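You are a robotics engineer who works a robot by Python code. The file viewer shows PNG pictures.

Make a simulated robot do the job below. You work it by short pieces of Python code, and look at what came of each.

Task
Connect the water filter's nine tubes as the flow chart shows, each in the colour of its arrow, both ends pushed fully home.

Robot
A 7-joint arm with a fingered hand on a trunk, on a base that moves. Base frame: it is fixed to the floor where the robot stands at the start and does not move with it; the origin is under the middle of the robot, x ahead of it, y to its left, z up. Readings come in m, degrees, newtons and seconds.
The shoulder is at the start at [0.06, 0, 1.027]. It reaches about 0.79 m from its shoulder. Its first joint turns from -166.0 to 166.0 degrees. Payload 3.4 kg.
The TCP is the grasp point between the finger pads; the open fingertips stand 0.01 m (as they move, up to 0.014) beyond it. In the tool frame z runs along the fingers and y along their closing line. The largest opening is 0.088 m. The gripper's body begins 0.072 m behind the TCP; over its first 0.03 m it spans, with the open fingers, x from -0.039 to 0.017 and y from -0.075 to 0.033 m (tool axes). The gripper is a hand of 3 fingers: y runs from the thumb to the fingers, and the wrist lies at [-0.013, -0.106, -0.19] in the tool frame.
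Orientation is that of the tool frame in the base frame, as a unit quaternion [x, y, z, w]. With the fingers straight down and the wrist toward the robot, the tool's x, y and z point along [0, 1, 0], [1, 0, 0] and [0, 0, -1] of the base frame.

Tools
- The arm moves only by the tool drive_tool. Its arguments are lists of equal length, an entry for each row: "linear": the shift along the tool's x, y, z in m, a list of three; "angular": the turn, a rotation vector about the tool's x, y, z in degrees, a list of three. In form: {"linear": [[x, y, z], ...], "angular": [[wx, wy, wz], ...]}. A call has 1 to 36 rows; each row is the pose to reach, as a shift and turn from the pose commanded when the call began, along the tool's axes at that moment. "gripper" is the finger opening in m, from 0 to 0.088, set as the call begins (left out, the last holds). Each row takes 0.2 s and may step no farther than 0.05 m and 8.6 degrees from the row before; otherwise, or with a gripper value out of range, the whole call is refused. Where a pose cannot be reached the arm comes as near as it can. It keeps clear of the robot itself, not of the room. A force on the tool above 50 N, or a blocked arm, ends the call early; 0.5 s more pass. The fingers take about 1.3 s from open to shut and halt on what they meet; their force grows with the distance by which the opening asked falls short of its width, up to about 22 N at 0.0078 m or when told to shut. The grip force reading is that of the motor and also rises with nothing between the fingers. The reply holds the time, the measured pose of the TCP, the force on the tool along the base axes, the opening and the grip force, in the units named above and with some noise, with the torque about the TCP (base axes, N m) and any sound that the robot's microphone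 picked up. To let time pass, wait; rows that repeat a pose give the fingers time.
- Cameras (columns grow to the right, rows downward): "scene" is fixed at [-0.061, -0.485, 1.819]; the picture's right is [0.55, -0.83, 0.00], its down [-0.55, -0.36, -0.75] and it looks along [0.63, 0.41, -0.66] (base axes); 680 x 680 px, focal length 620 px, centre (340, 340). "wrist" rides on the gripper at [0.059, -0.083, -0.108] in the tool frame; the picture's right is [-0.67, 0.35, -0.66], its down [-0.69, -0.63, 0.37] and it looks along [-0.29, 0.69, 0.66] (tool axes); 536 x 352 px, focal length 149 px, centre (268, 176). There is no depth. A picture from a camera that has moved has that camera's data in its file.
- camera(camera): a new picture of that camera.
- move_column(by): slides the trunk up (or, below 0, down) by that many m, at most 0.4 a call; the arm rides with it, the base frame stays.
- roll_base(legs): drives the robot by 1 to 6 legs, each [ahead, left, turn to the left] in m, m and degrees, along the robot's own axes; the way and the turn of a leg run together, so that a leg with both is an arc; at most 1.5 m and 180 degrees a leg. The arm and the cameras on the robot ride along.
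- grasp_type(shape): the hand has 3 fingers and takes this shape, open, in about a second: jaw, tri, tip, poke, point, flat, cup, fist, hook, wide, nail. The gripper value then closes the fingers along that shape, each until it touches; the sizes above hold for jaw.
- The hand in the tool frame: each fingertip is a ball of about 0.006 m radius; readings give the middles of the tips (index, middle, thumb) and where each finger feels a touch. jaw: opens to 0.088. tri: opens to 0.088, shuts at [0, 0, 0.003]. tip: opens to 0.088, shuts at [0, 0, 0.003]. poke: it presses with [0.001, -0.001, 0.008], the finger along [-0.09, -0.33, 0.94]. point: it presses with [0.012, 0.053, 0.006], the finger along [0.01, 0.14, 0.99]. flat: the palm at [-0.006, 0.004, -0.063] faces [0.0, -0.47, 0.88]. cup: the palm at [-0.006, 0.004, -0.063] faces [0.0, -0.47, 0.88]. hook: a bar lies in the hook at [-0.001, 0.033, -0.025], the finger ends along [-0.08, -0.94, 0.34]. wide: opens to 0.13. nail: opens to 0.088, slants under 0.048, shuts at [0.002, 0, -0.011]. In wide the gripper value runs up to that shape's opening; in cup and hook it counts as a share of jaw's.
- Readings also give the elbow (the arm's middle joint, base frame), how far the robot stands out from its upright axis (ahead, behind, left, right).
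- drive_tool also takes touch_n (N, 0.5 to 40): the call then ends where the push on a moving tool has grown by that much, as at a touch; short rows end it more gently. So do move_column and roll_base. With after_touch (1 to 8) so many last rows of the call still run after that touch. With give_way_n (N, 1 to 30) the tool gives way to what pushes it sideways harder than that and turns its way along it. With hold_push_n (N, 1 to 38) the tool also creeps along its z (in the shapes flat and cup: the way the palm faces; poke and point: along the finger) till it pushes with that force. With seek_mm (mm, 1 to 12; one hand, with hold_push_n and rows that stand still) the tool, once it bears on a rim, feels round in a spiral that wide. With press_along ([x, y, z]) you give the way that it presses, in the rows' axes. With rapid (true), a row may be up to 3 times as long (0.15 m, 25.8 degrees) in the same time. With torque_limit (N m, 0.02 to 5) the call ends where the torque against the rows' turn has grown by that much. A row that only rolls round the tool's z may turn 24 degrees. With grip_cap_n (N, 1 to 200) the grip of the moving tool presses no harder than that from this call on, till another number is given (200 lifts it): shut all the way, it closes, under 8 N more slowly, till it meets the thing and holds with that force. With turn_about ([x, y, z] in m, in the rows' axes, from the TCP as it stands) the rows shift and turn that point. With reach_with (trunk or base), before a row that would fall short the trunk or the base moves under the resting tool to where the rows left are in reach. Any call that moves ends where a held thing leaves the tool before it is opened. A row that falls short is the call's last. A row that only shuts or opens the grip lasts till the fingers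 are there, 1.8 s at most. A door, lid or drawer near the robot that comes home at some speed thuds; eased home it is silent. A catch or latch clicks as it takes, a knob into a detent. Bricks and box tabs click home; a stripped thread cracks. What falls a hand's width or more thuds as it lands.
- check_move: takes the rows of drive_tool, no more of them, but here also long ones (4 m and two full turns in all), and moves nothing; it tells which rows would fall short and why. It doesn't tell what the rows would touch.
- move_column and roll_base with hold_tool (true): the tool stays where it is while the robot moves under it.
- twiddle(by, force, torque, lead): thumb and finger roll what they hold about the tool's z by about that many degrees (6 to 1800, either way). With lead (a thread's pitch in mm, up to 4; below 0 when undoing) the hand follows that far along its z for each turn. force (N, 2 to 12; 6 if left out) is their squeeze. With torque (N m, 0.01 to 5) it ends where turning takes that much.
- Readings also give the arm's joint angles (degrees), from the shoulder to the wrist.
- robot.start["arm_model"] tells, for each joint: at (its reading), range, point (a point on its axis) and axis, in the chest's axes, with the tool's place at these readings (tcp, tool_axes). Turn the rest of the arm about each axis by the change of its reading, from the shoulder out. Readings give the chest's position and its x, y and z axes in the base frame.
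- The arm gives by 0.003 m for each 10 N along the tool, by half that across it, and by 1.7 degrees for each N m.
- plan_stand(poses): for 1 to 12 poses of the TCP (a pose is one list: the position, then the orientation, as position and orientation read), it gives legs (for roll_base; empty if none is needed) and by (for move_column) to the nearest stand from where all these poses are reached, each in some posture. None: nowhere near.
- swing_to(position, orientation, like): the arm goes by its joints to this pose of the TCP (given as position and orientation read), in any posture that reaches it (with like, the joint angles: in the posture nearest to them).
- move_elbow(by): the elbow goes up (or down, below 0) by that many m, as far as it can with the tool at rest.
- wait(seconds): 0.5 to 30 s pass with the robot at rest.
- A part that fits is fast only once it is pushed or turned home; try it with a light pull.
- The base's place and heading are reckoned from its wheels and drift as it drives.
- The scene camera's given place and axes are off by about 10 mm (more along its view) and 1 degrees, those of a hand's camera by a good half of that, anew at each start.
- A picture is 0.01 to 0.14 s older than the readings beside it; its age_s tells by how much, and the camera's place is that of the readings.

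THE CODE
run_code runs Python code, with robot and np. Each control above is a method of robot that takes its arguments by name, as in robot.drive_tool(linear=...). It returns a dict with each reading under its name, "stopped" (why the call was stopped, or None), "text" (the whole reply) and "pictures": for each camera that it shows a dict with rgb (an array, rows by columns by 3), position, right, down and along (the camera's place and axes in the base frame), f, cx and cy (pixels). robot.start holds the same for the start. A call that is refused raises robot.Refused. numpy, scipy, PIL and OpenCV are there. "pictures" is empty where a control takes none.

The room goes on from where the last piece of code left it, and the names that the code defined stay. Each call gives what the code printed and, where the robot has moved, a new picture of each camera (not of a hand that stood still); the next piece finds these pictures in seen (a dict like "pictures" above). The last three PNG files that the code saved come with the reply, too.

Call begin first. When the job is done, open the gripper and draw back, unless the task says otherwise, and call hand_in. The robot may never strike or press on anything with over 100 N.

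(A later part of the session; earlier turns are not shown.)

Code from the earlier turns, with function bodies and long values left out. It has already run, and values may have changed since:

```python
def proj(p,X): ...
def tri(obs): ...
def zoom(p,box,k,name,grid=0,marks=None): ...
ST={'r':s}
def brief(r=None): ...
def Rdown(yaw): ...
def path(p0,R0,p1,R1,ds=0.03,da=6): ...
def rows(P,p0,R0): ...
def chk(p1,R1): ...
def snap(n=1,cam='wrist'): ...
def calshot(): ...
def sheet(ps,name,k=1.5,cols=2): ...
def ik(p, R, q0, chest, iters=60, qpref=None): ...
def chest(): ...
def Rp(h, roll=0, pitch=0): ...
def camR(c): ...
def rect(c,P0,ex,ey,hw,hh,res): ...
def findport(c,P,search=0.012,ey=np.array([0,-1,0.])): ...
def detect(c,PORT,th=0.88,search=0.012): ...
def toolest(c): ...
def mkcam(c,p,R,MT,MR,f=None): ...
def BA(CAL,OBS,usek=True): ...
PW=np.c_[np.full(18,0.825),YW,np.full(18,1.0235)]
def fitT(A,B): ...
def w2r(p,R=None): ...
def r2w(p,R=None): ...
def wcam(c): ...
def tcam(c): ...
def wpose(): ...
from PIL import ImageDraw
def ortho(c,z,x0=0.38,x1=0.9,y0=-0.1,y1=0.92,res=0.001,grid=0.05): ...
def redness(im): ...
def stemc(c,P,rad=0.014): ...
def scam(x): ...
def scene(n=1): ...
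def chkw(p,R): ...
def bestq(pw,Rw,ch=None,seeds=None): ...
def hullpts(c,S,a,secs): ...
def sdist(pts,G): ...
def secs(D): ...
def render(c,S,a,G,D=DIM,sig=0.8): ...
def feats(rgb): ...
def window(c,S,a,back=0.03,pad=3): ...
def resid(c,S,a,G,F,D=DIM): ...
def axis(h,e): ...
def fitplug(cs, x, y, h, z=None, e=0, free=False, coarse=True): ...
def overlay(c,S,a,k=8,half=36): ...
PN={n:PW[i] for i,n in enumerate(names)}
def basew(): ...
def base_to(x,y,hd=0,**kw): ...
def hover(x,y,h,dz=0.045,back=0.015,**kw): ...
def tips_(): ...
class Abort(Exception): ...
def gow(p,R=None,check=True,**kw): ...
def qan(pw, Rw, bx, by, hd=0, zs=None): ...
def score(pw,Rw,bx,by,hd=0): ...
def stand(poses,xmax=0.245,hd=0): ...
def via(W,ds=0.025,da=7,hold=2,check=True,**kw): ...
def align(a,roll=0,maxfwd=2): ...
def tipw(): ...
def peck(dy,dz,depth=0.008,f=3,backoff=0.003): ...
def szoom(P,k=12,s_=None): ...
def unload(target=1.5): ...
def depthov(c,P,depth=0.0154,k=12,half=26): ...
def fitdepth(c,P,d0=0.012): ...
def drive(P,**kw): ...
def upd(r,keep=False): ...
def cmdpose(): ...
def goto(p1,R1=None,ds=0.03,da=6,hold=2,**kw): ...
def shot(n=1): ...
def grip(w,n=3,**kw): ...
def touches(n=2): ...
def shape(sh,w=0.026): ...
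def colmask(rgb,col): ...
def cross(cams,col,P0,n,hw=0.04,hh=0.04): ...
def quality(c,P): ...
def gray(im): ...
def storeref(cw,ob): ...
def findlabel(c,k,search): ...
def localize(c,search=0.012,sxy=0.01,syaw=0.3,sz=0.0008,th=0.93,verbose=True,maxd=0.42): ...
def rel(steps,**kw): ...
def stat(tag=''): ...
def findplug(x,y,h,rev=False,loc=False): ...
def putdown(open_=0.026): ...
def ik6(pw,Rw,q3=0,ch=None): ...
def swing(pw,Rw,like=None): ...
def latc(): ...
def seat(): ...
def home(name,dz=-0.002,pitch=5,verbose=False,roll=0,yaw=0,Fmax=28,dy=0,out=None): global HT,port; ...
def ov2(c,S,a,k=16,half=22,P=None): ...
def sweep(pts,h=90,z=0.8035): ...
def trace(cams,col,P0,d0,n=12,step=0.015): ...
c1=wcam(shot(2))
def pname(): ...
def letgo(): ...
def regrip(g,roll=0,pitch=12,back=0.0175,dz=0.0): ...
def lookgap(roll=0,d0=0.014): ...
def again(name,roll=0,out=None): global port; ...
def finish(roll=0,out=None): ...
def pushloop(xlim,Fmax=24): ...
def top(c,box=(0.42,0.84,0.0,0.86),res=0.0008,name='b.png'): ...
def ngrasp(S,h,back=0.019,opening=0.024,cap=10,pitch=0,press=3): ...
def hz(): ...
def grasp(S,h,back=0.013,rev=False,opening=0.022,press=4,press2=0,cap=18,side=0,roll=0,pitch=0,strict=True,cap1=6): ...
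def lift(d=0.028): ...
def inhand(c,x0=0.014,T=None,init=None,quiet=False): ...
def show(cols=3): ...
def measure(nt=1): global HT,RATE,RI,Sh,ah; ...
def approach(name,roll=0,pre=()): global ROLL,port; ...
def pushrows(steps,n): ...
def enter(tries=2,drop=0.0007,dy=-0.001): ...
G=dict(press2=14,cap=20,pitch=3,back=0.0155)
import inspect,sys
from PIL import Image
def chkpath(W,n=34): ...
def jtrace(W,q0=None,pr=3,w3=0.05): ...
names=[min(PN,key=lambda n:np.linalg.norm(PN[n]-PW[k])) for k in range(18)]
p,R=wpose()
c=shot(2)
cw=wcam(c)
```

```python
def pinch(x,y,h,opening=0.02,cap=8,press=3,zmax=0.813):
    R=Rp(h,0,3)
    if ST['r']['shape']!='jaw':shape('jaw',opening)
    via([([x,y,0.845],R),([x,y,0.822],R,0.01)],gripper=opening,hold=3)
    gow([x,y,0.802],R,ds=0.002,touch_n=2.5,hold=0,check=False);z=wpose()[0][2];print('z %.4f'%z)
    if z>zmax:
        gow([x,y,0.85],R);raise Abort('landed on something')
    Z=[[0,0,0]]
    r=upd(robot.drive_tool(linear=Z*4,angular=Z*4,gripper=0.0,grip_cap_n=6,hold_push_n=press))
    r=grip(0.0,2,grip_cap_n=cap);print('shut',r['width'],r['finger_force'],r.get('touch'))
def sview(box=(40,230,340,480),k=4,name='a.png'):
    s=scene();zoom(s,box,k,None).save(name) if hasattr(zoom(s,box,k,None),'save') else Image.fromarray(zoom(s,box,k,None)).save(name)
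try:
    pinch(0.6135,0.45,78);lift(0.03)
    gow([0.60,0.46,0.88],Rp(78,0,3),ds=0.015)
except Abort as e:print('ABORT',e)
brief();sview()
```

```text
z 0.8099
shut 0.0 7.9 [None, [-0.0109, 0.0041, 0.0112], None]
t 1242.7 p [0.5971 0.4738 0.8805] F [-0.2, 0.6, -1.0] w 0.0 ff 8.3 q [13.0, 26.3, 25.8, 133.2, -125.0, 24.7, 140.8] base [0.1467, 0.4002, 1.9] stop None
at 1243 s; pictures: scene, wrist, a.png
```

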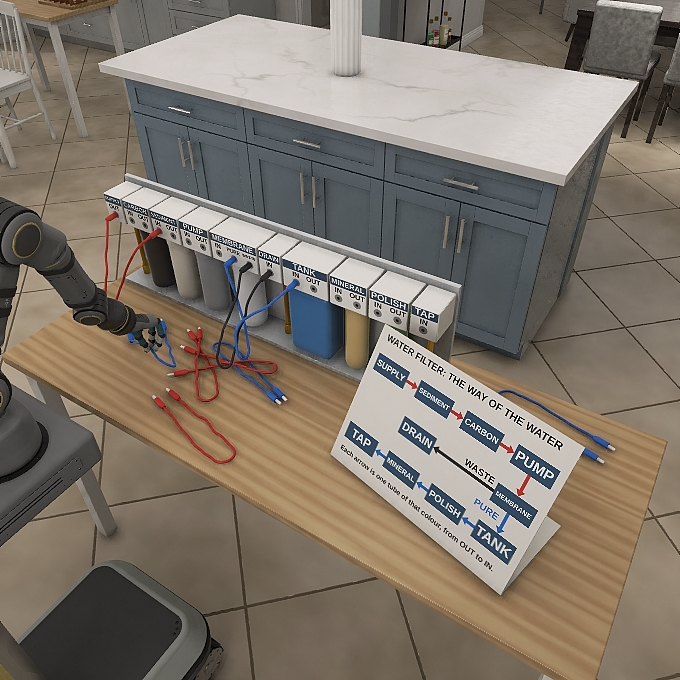

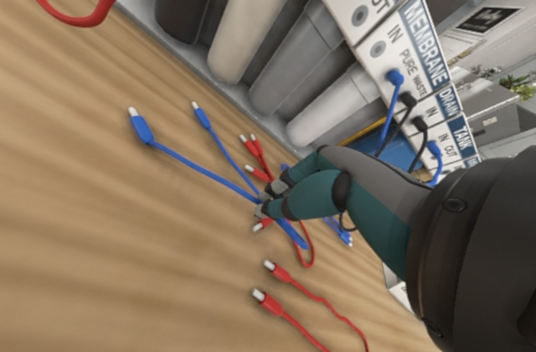

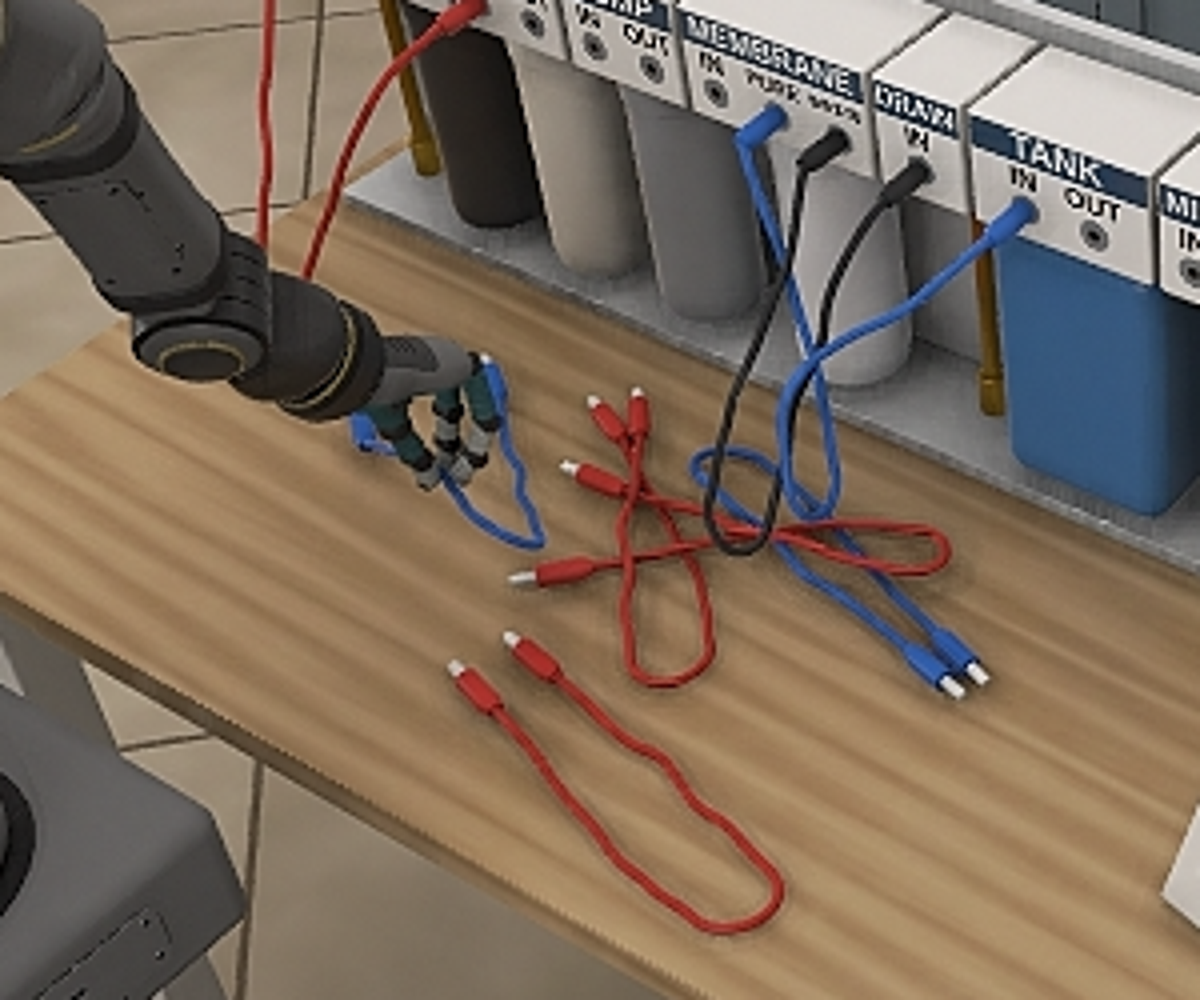

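```python
try:
    via([([0.57,0.49,0.93],Rp(78,0,3),0.015),([0.56,0.49,0.99],Rp(78,10,3),0.015)])
except Abort as e:print('ABORT',e)
brief();print(ST['r'].get('touch'));sview()
```

```text
t 1249.1 p [0.5565 0.5044 0.9906] F [0.7, -0.1, 0.2] w 0.0 ff 8.1 q [17.1, 0.8, 33.9, 131.6, -25.7, 24.7, 50.6] base [0.1467, 0.4002, 1.9] stop None
None
at 1249 s; pictures: scene, wrist, a.png
```

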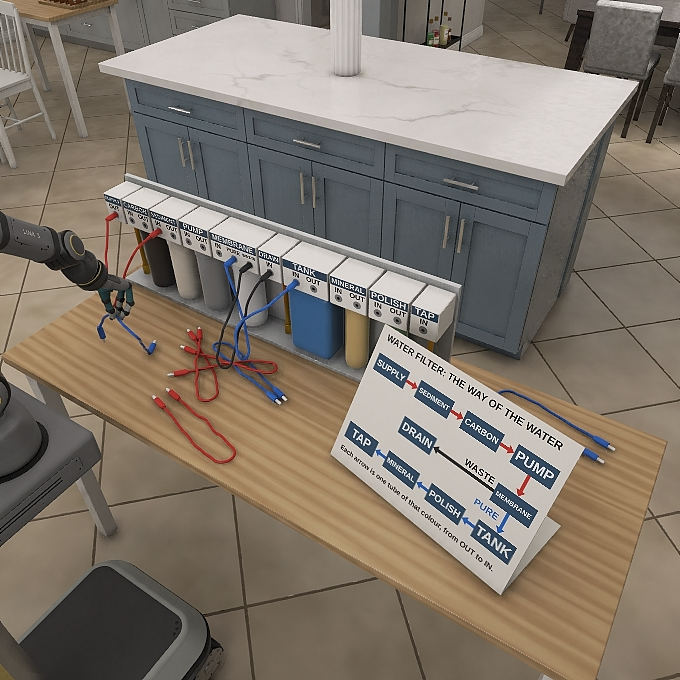

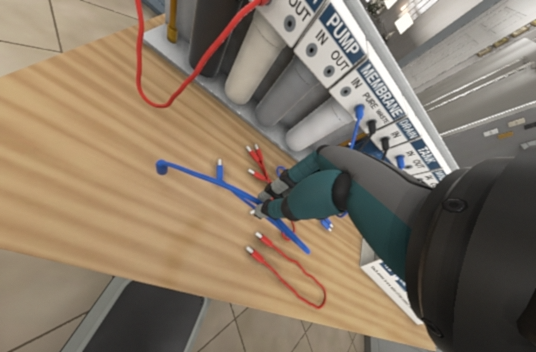

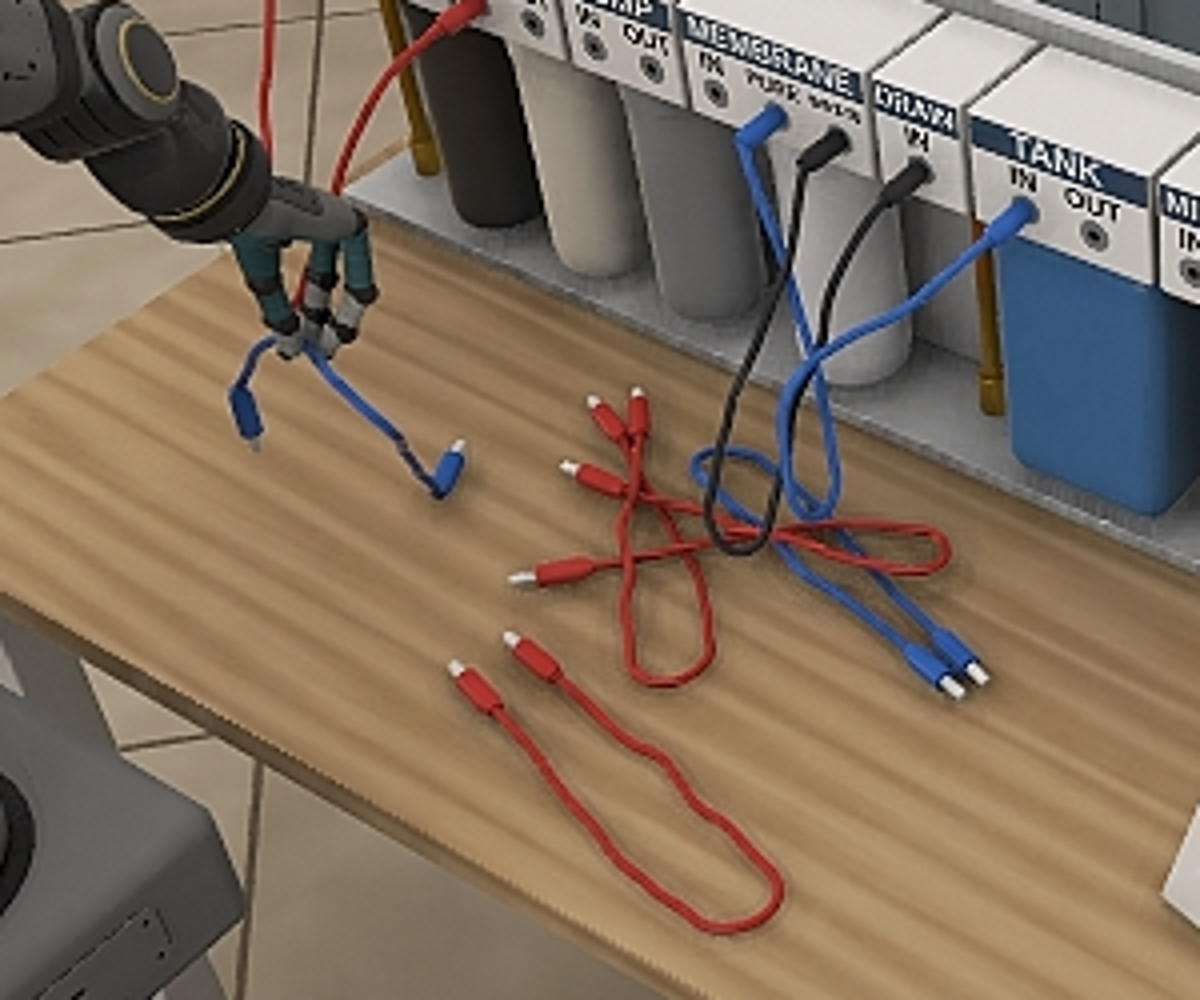

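```python
try:
    via([([0.58,0.49,1.06],Rp(70,10,3),0.02)])
    s1=np.array(zoom(scene(),(40,230,340,480),2,None))
    base_to(0.13,0.03)
except Abort as e:print('ABORT',e)
brief();print(wpose()[0]);sview((140,290,440,540));Image.fromarray(s1).save('b.png')
```

```text
base [0.133 0.028 0.048] None
t 1256.1 p [0.5723 0.1358 1.0614] F [-0.3, -0.7, -0.7] w 0.0 ff 7.6 q [16.6, -3.5, 33.3, 121.0, -18.6, 39.9, 49.9] base [0.1461, 0.0281, 2.0] stop None
[0.5627 0.1213 1.061 ]
at 1256 s; pictures: scene, wrist, a.png, b.png
```

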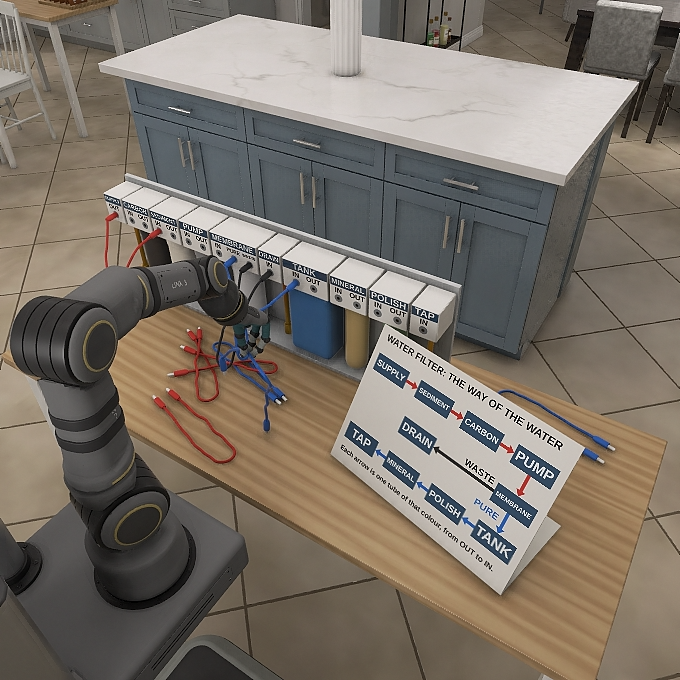

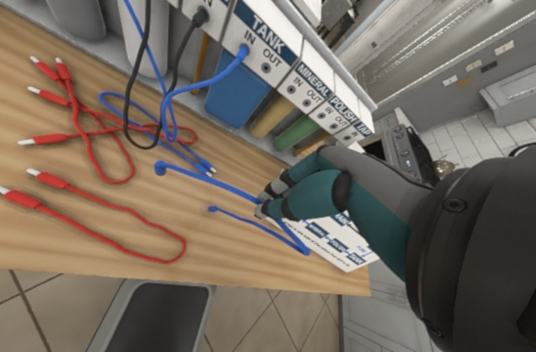

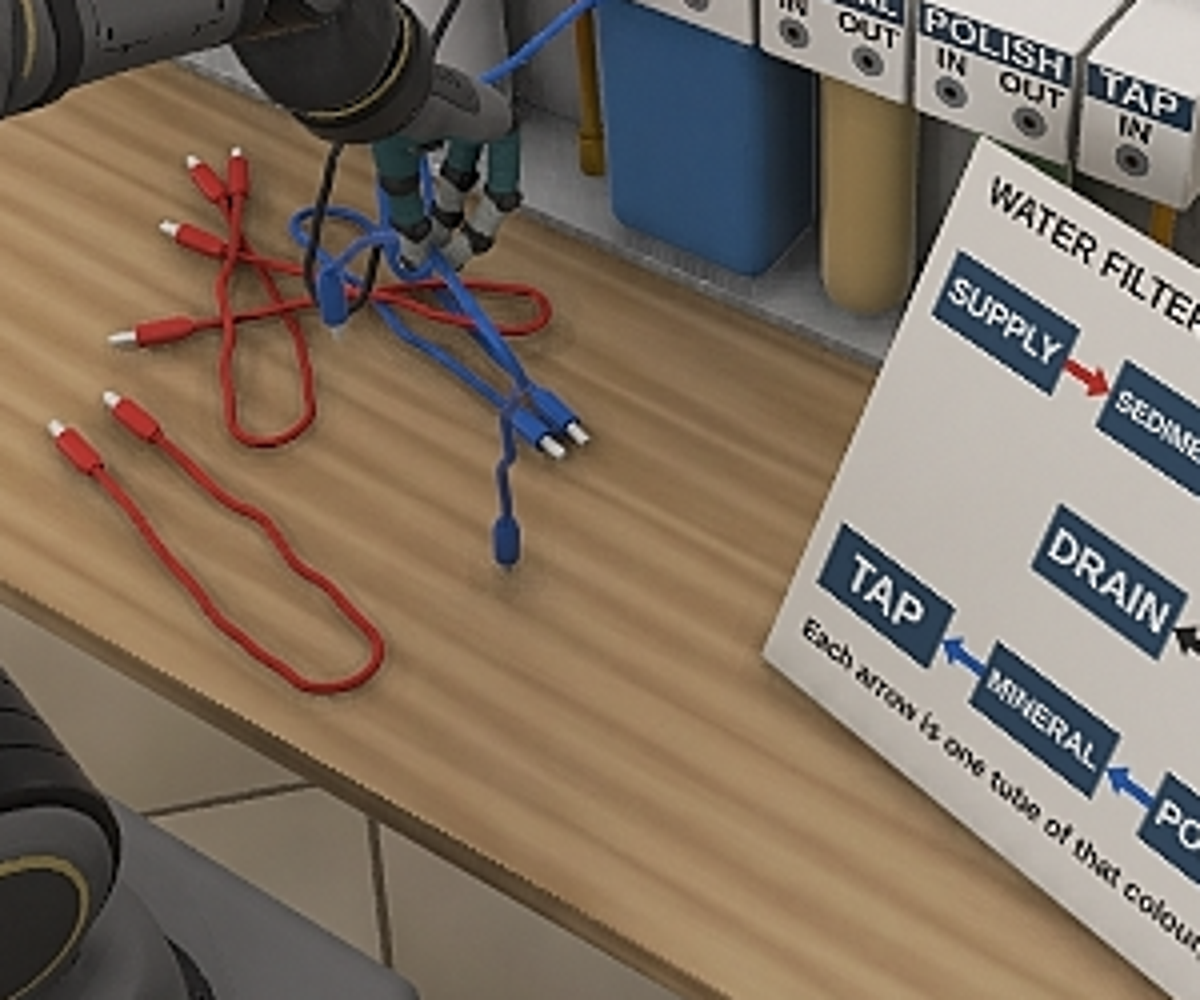

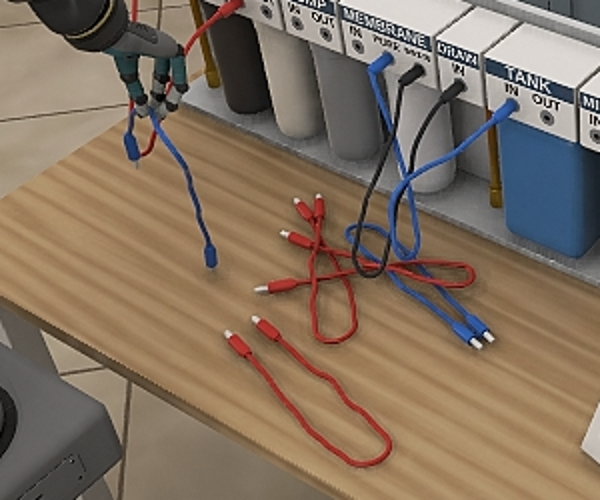

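```python
try:
    c=shot(1);localize(c)
    via([([0.66,0.085,1.06],Rp(62,10,3),0.02)],hold=4)
    via([([0.655,0.082,1.035],Rp(62,10,3),0.008),([0.61,0.055,1.0],Rp(62,10,3),0.01),([0.565,0.025,0.945],Rp(62,5,3),0.012),([0.535,0.005,0.895],Rp(62,0,3),0.012),([0.515,-0.015,0.85],Rp(62,0,3),0.01)])
except Abort as e:print('ABORT',e)
brief();print(wpose()[0]);sview((140,290,440,540))
```

```text
loc ports [12, 13, 14, 15] labels [11, 12, 13] d [1.3 3.2 0.5 0.3] rms 0.42 yaw 2.23
t 1265.5 p [0.5316 0.0008 0.8493] F [0.2, 0.4, -0.3] w 0.0 ff 8.3 q [26.0, 26.4, 21.5, 146.3, -145.5, 33.2, 163.4] base [0.1461, 0.0282, 2.0] stop None
[ 0.5154 -0.0139  0.8484]
at 1266 s; pictures: scene, wrist, a.png
```

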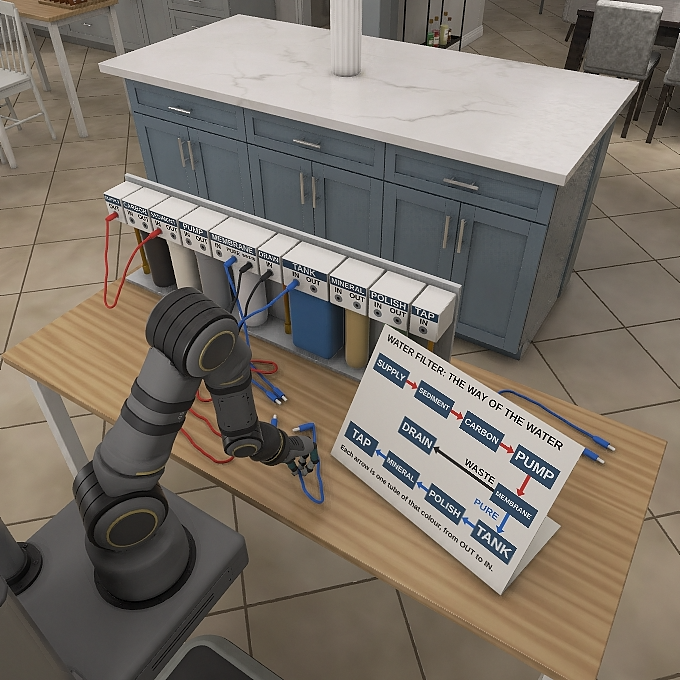

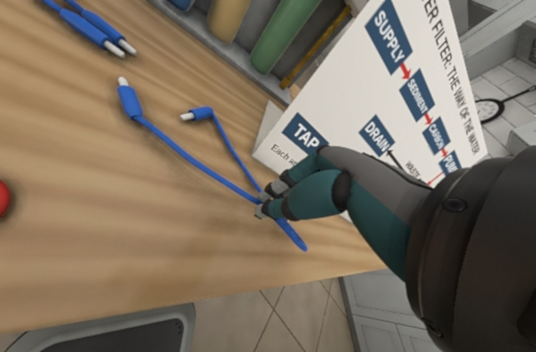

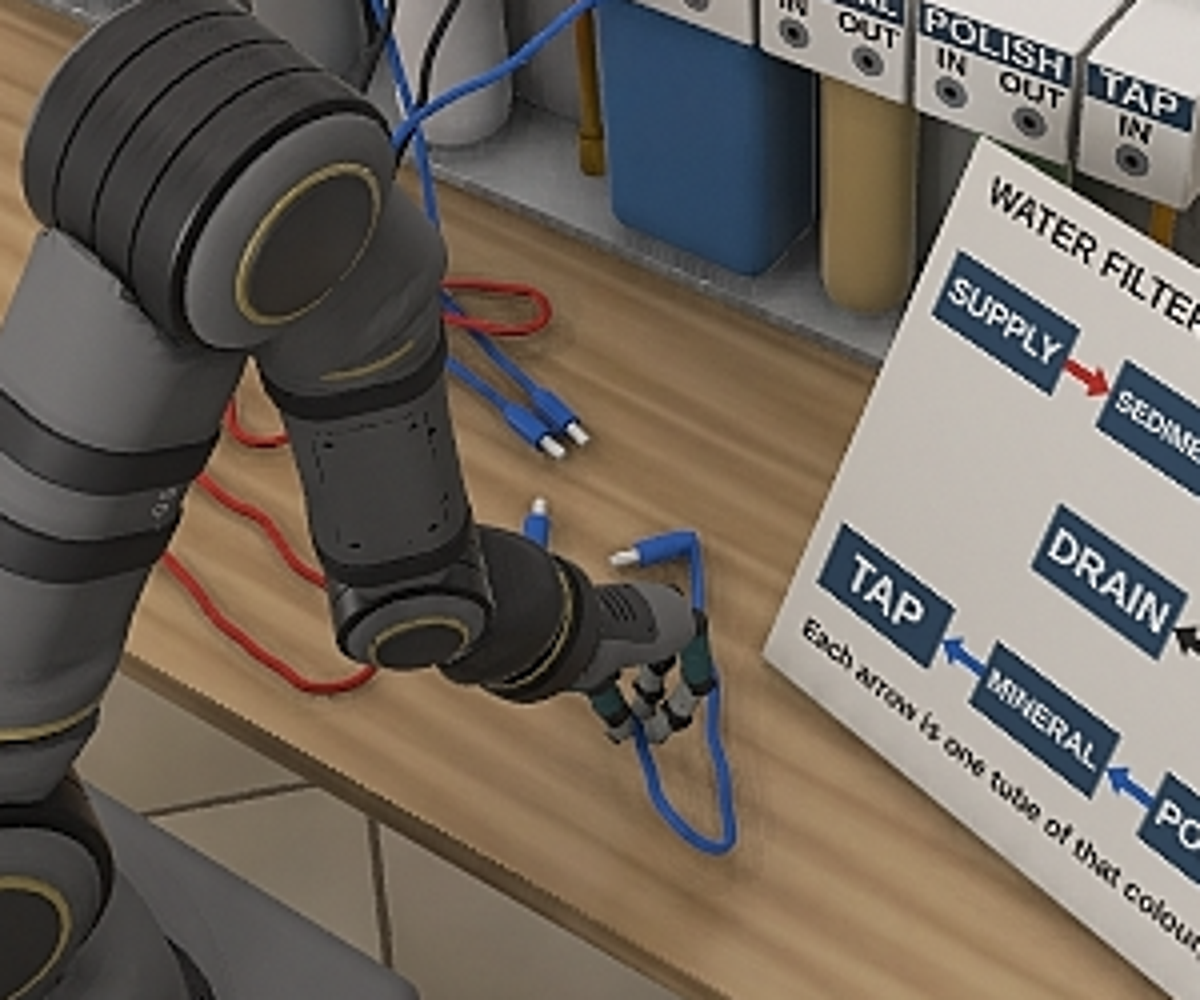

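```python
try:
    via([([0.515,-0.04,0.814],Rp(62,0,3),0.01)]);grip(0.05,3)
    via([([0.52,-0.04,0.87],Rp(62,0,3),0.015),([0.58,0.04,0.92],Rp(55,10,3))])
except Abort as e:print('ABORT',e)
shape('tri',0.025)
brief();c=shot(2);localize(c);top(wcam(c),(0.44,0.84,-0.2,0.3),0.0005,'b.png')
```

```text
t 1274.6 p [0.5949 0.0577 0.919 ] F [0.3, -0.2, -0.2] w 0.0252 ff 0.0 q [33.9, 23.2, 42.6, 126.7, -72.6, 30.8, 101.8] base [0.1461, 0.0282, 2.0] stop None
localize: too few 1
at 1275 s; pictures: scene, wrist, b.png
```

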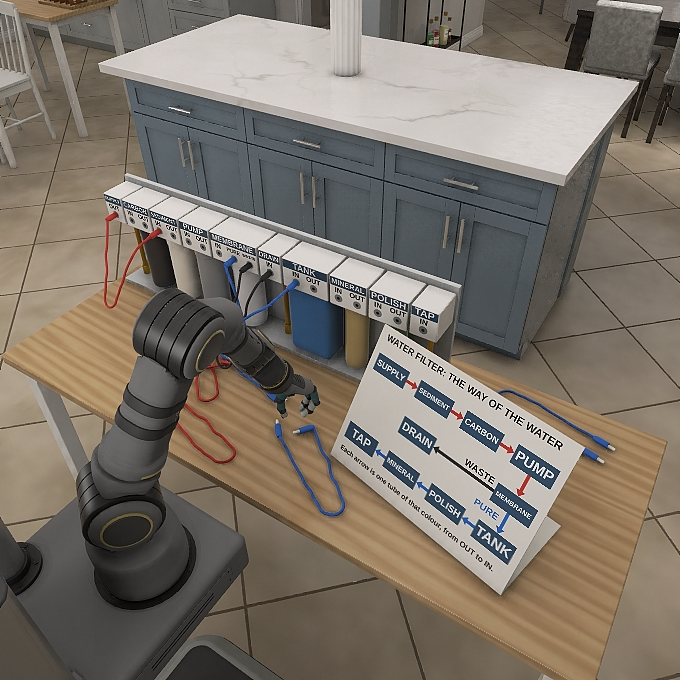

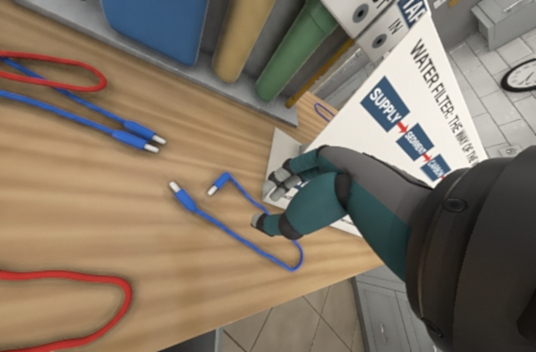

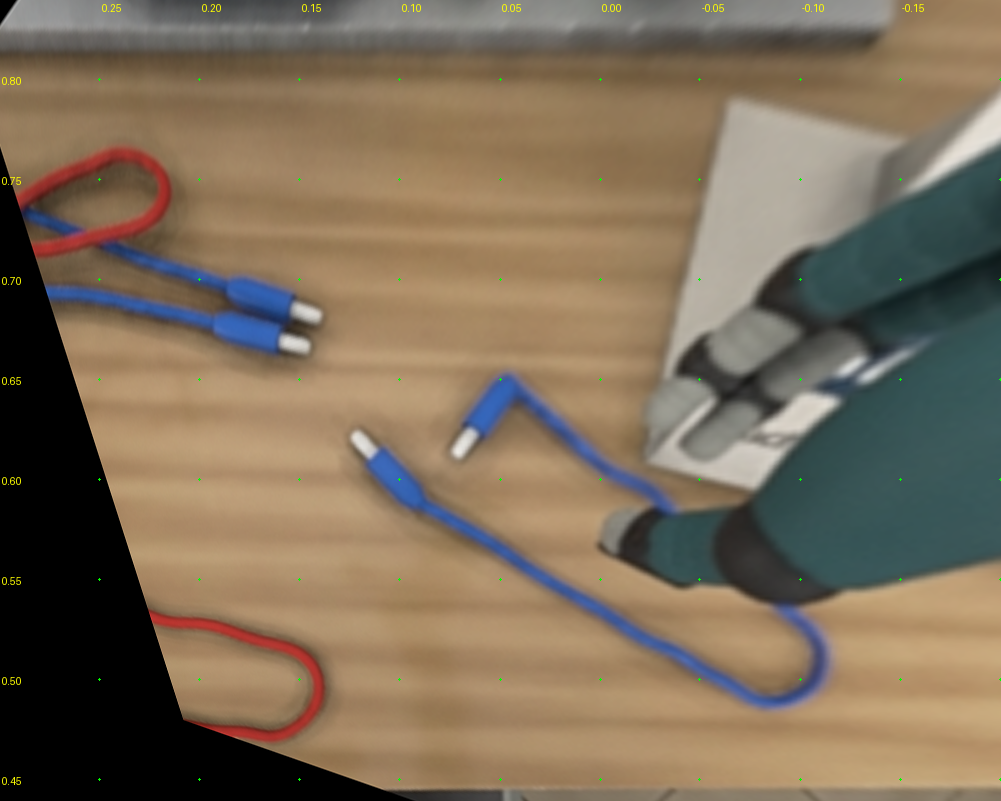

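```python
try:
    gow([0.55,0.11,0.98],Rp(30,10,3))
    base_to(0.25,0.0)
    swing(np.array([0.70,0.06,1.05]),Rp(0,10,10));brief()
    c1=shot(2);localize(c1);c1=wcam(c1)
    gow([0.768,0.03,1.04],Rp(0,10,10));c2=shot(2);localize(c2);c2=wcam(c2)
    TL=np.array([0.755,-0.061,1.07]);s=scene(2)
    ims=[]
    for c in (c1,c2,s):
        u=proj(c,TL);print(u);ims.append(np.array(zoom(c,(int(u[0])-25,int(u[1])-25,int(u[0])+25,int(u[1])+25),8,5)))
    sheet(ims,'a.png',1,3)
except Abort as e:print('ABORT',e)
brief()
```

```text
base [ 0.247 -0.002 -0.227] None
t 1281.5 p [0.7126 0.0805 1.0515] F [0.4, -0.7, -0.3] w 0.0253 ff 0.0 q [-19.5, 9.6, 1.5, 108.5, -31.7, 66.4, 127.2] base [0.2632, 0.0025, 2.0] stop None
loc ports [13, 14, 15, 16, 17] labels [15] d [-1.8 -0.7 -0.8  0.1] rms 0.77 yaw 2.31
localize: too few 1
[283.4174 104.0262]
Traceback (most recent call last):
  File "code114", line 10, in <module>
    u=proj(c,TL);print(u);ims.append(np.array(zoom(c,(int(u[0])-25,int(u[1])-25,int(u[0])+25,int(u[1])+25),8,5)))
                                              ~~~~^^^^^^^^^^^^^^^^^^^^^^^^^^^^^^^^^^^^^^^^^^^^^^^^^^^^^^^^^^^^^
  File "code2", line 39, in zoom
    if name: im.save(name)
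             ~~~~~~~^^^^^^
ValueError: unknown file extension:
at 1284 s; pictures: scene, wrist
```

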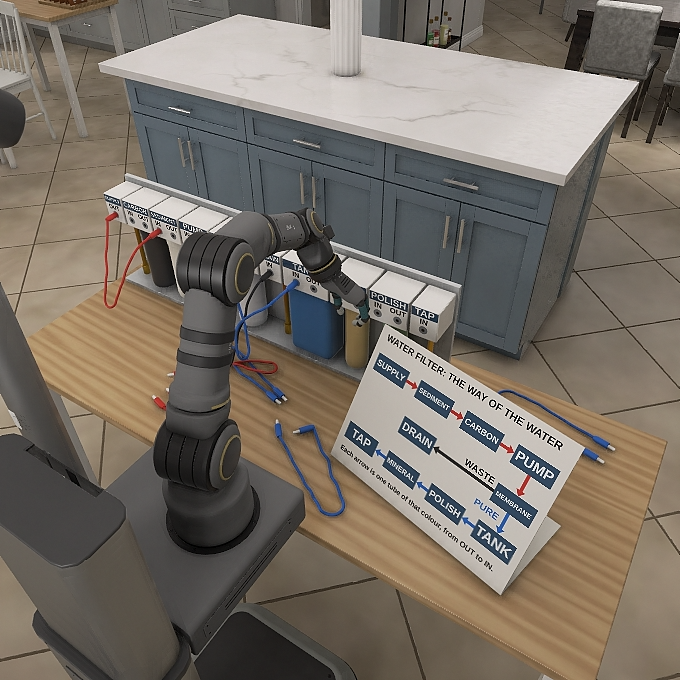

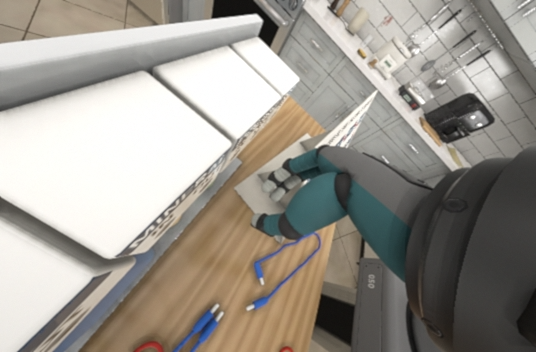

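```python
gow([0.66,0.08,1.10],Rp(30,10,10));c3=shot(2);localize(c3);c3=wcam(c3)
ims=[];s=scene(2)
for c in (c1,c3,s):
    u=proj(c,TL);print(u);x0,y0=int(u[0])-20,int(u[1])-20
    im=Image.fromarray(c['rgb'][y0:y0+40,x0:x0+40]).resize((400,400),Image.BICUBIC);d=ImageDraw.Draw(im);X=(u[0]-x0+0.5)*10;Y=(u[1]-y0+0.5)*10;d.ellipse([X-4,Y-4,X+4,Y+4],outline=(0,255,0));print(x0,y0)
    ims.append(np.array(im))
sheet(ims,'a.png',1,3)
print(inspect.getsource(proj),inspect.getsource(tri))
```

```text
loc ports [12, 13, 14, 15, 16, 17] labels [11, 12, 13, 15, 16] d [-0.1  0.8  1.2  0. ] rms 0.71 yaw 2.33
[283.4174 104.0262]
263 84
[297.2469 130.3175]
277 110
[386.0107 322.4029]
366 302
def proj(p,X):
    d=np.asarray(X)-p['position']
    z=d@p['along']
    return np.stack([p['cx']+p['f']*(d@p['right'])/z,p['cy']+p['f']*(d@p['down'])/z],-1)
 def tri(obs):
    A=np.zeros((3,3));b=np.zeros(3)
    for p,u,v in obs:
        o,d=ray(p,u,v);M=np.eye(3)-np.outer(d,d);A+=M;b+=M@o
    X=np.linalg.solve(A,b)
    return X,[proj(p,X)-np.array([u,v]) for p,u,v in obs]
at 1286 s; pictures: scene, wrist, a.png
```

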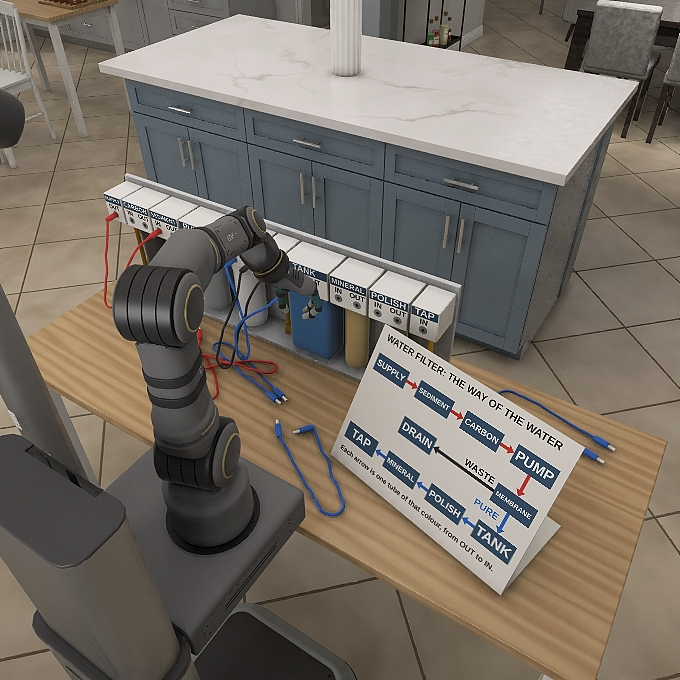

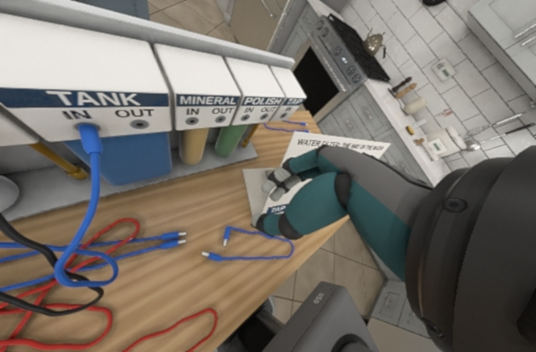

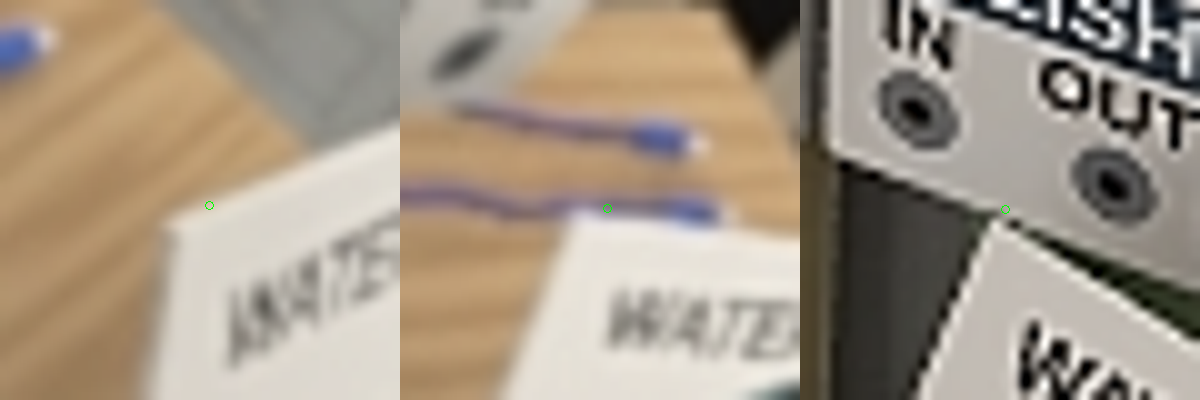

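```python
TL,e=tri([(c1,263+16.2,84+21.7),(c3,277+16.7,110+20.6),(s,366+19.0,302+21.2)]);print(TL,e)
try:
    S,h=findplug(0.613,0.113,42);brief()
    print(chkpath([([0.60,0.10,0.81],Rp(h,0,3)),([0.60,0.10,0.84],Rp(h,0,3)),([0.67,0.08,0.95],Rp(20,8,10)),([0.725,0.0455,1.025],Rp(0,10,10)),([0.81,0.0455,1.022],Rp(0,10,0))])[:200])
except Abort as e:print('ABORT',e)
show()
```

```text
[ 0.7578 -0.0578  1.0655] [array([-0.1757,  0.4174]), array([0.1365, 0.1401]), array([ 0.1881, -0.2914])]
plug [0.6121 0.113  0.8081] 42.5 0.78
t 1289.2 p [0.5996 0.1066 0.8493] F [0.7, 0.8, -0.5] w 0.0253 ff 0.1 q [-30.3, 28.1, 8.3, 139.0, -78.9, 41.8, 159.6] base [0.2632, 0.0025, 2.0] stop None
every row is in reach
fingertips at the last pose, as now bent (base frame): [[0.828, 0.055, 1.017], [0.814, 0.054, 1.017], [0.819, 0.092, 1.025]]
at 1289 s; pictures: scene, wrist, a.png
```

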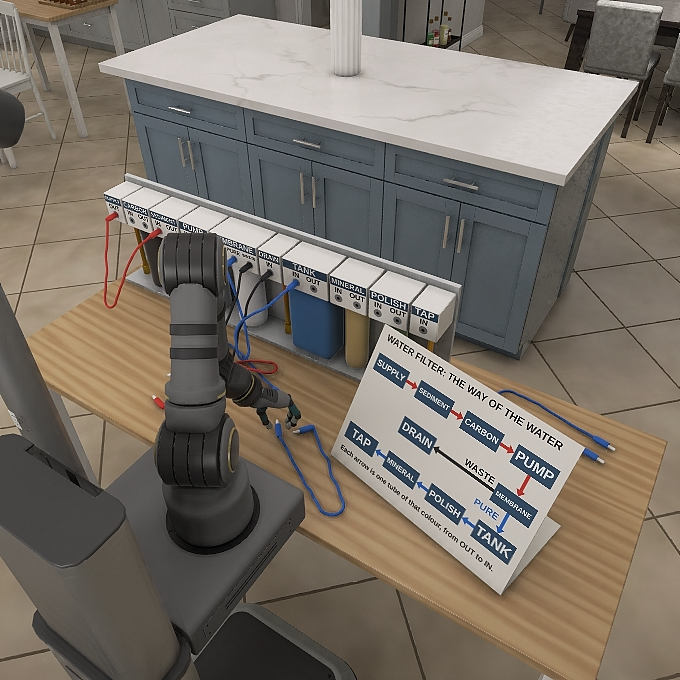

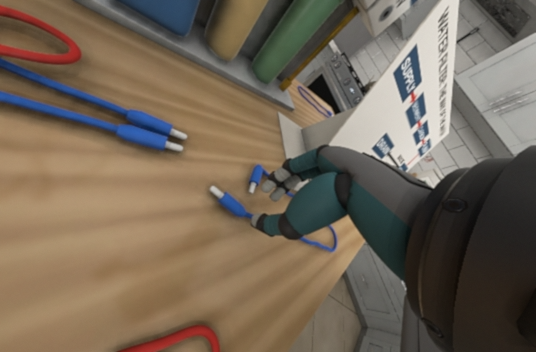

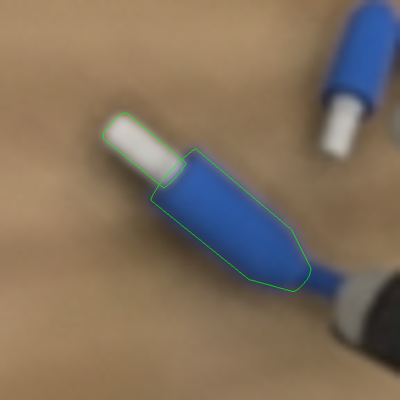

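```python
try:
    grasp(S,h,**G);lift()
    approach('MIN_O',10,pre=[([0.665,0.08,0.94],Rp(20,8,10))])
    enter();finish(10,out=[0.72,0.06,1.10])
except Abort as e:print('ABORT',e)
brief();show()
```

```text
dz 0.9 -> -0.1 Fz 11 shut 0.0082 19.5 [[6.5, 7.9, 4.9], [-8.3, 7.6, 3.3], [1.0, -7.9, 4.1]]
loc ports [13, 14, 15, 16, 17] labels [13, 15, 16] d [ 0.6  1.2 -1.1  0.1] rms 0.91 yaw 2.45
t 1300.2 inhand: back 15.9 y 0.0 z 2.1 yaw -0.3 pitch 3.3 score 0.09 tip [31.3 -0.1  3.9]
t 1302.1 inhand: back 15.3 y -0.3 z 2.1 yaw -0.1 pitch 3.6 score 0.12 tip [30.7 -0.3  4. ]
rate 0.0
t 1305.1 try d [ 5.6 -1.5 -0.9] F [0.1, 1.4, 0.3] w 0.0081 stop 
-25:[-3, 0, 1] -22:[-6, 1, 0] -18:[-10, 0, 0]
regrip 0.0063 [-2.5, 0.0, -1.6] [[7.8, 8.2, 1.8], [-5.5, 7.5, 0.3], [0.1, -4.7, 0.7]]
-23:[-10, -1, -3] -22:[-15, 0, 0] -21:[-18, 0, 0] -19:[-20, 0, 1] -15:[-20, -1, -3] -13:[-20, 1, -3] -13:[-26, 1, -2]
gap mm 6.2  (dy -1.1 dz 0.1)
MIN_O (None, 6.2)
t 1325.7 p [0.7313 0.0835 1.1013] F [0.6, -0.1, -0.2] w 0.0256 ff 0.0 q [-35.2, 7.2, -15.2, 103.2, -30.8, 68.8, 124.6] base [0.2632, 0.0025, 2.0] stop None
at 1326 s; pictures: scene, wrist, a.png
```

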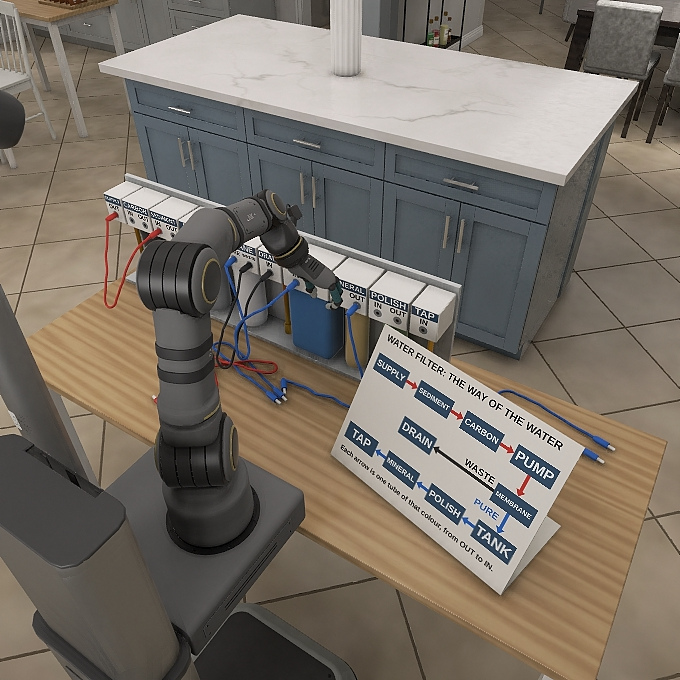

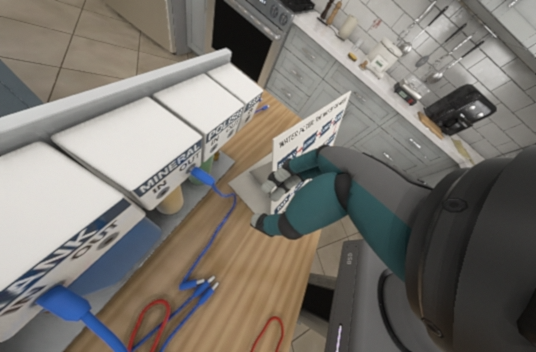

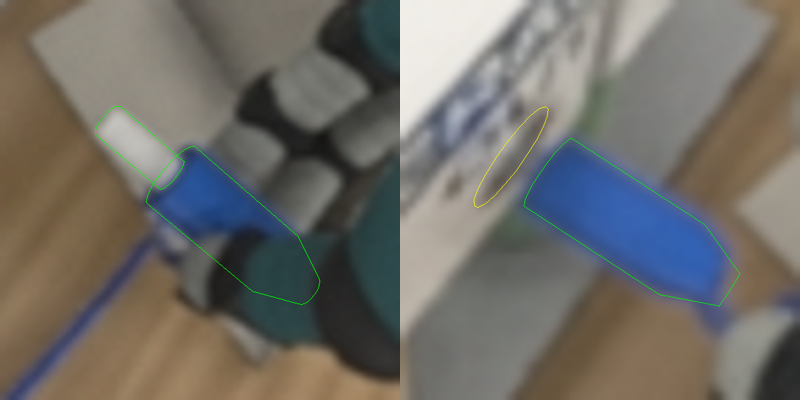

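```python
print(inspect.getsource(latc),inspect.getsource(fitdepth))
try:
    again('MIN_O',10,out=[0.73,0.06,1.10])
except Abort as e:print('ABORT',e)
brief();show()
```

```text
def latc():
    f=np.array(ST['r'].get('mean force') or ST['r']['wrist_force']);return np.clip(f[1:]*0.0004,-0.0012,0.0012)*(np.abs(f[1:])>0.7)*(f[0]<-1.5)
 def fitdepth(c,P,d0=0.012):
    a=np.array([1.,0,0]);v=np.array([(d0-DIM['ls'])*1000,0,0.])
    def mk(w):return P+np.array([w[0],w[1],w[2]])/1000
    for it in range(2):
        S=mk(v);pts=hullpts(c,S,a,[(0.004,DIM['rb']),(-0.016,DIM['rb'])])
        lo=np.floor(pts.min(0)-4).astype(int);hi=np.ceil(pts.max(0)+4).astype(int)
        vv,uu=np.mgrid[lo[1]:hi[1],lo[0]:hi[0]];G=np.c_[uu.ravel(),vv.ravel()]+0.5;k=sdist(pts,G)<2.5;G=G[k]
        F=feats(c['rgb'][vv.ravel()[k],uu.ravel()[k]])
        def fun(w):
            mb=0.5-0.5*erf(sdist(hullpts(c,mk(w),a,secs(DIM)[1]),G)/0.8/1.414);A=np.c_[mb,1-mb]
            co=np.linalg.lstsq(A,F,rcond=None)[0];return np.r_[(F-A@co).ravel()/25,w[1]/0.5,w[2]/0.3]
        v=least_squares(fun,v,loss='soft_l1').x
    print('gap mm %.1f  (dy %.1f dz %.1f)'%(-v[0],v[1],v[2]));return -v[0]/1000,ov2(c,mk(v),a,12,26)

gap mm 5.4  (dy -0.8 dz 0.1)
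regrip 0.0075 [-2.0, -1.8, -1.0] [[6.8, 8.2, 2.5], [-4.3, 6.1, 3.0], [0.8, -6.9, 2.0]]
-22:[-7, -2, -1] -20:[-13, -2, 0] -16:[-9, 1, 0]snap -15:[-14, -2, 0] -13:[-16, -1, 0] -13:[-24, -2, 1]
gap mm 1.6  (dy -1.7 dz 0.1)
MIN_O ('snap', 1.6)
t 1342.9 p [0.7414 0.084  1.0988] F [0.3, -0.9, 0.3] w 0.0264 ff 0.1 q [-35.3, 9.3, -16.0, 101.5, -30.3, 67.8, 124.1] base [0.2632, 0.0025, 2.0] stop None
at 1343 s; pictures: scene, wrist, a.png
```

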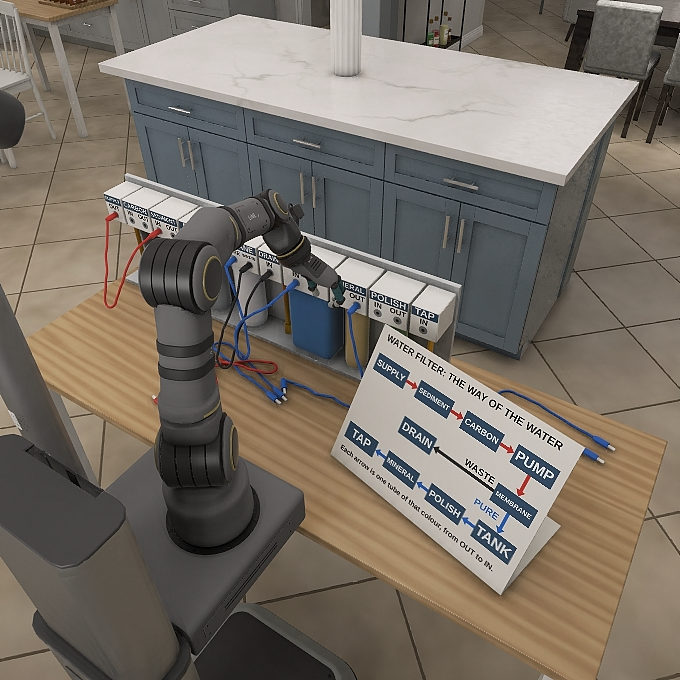

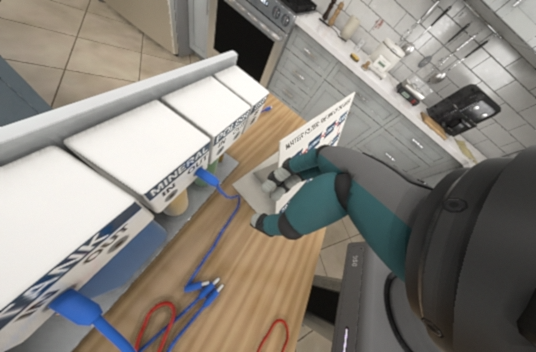

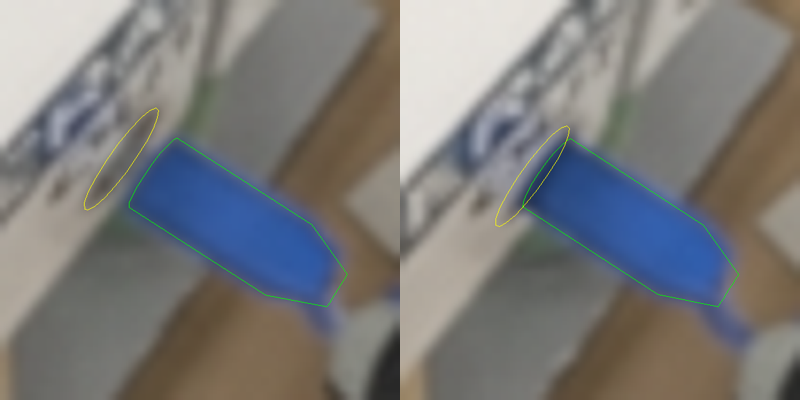

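```python
try:
    via([([0.66,0.08,1.06],Rp(10,10,10)),([0.63,0.07,0.92],Rp(30,10,0))])
    c=shot(2);localize(c);top(wcam(c),(0.55,0.84,-0.08,0.3),0.0004,'b.png')
except Abort as e:print('ABORT',e)
brief()
```

```text
localize: too few 0
t 1346.1 p [0.6396 0.0894 0.9205] F [0.1, 0.7, -0.3] w 0.0264 ff 0.1 q [-36.7, 14.1, -12.2, 131.6, -40.1, 39.2, 117.5] base [0.2632, 0.0025, 2.0] stop None
at 1346 s; pictures: scene, wrist, b.png
```

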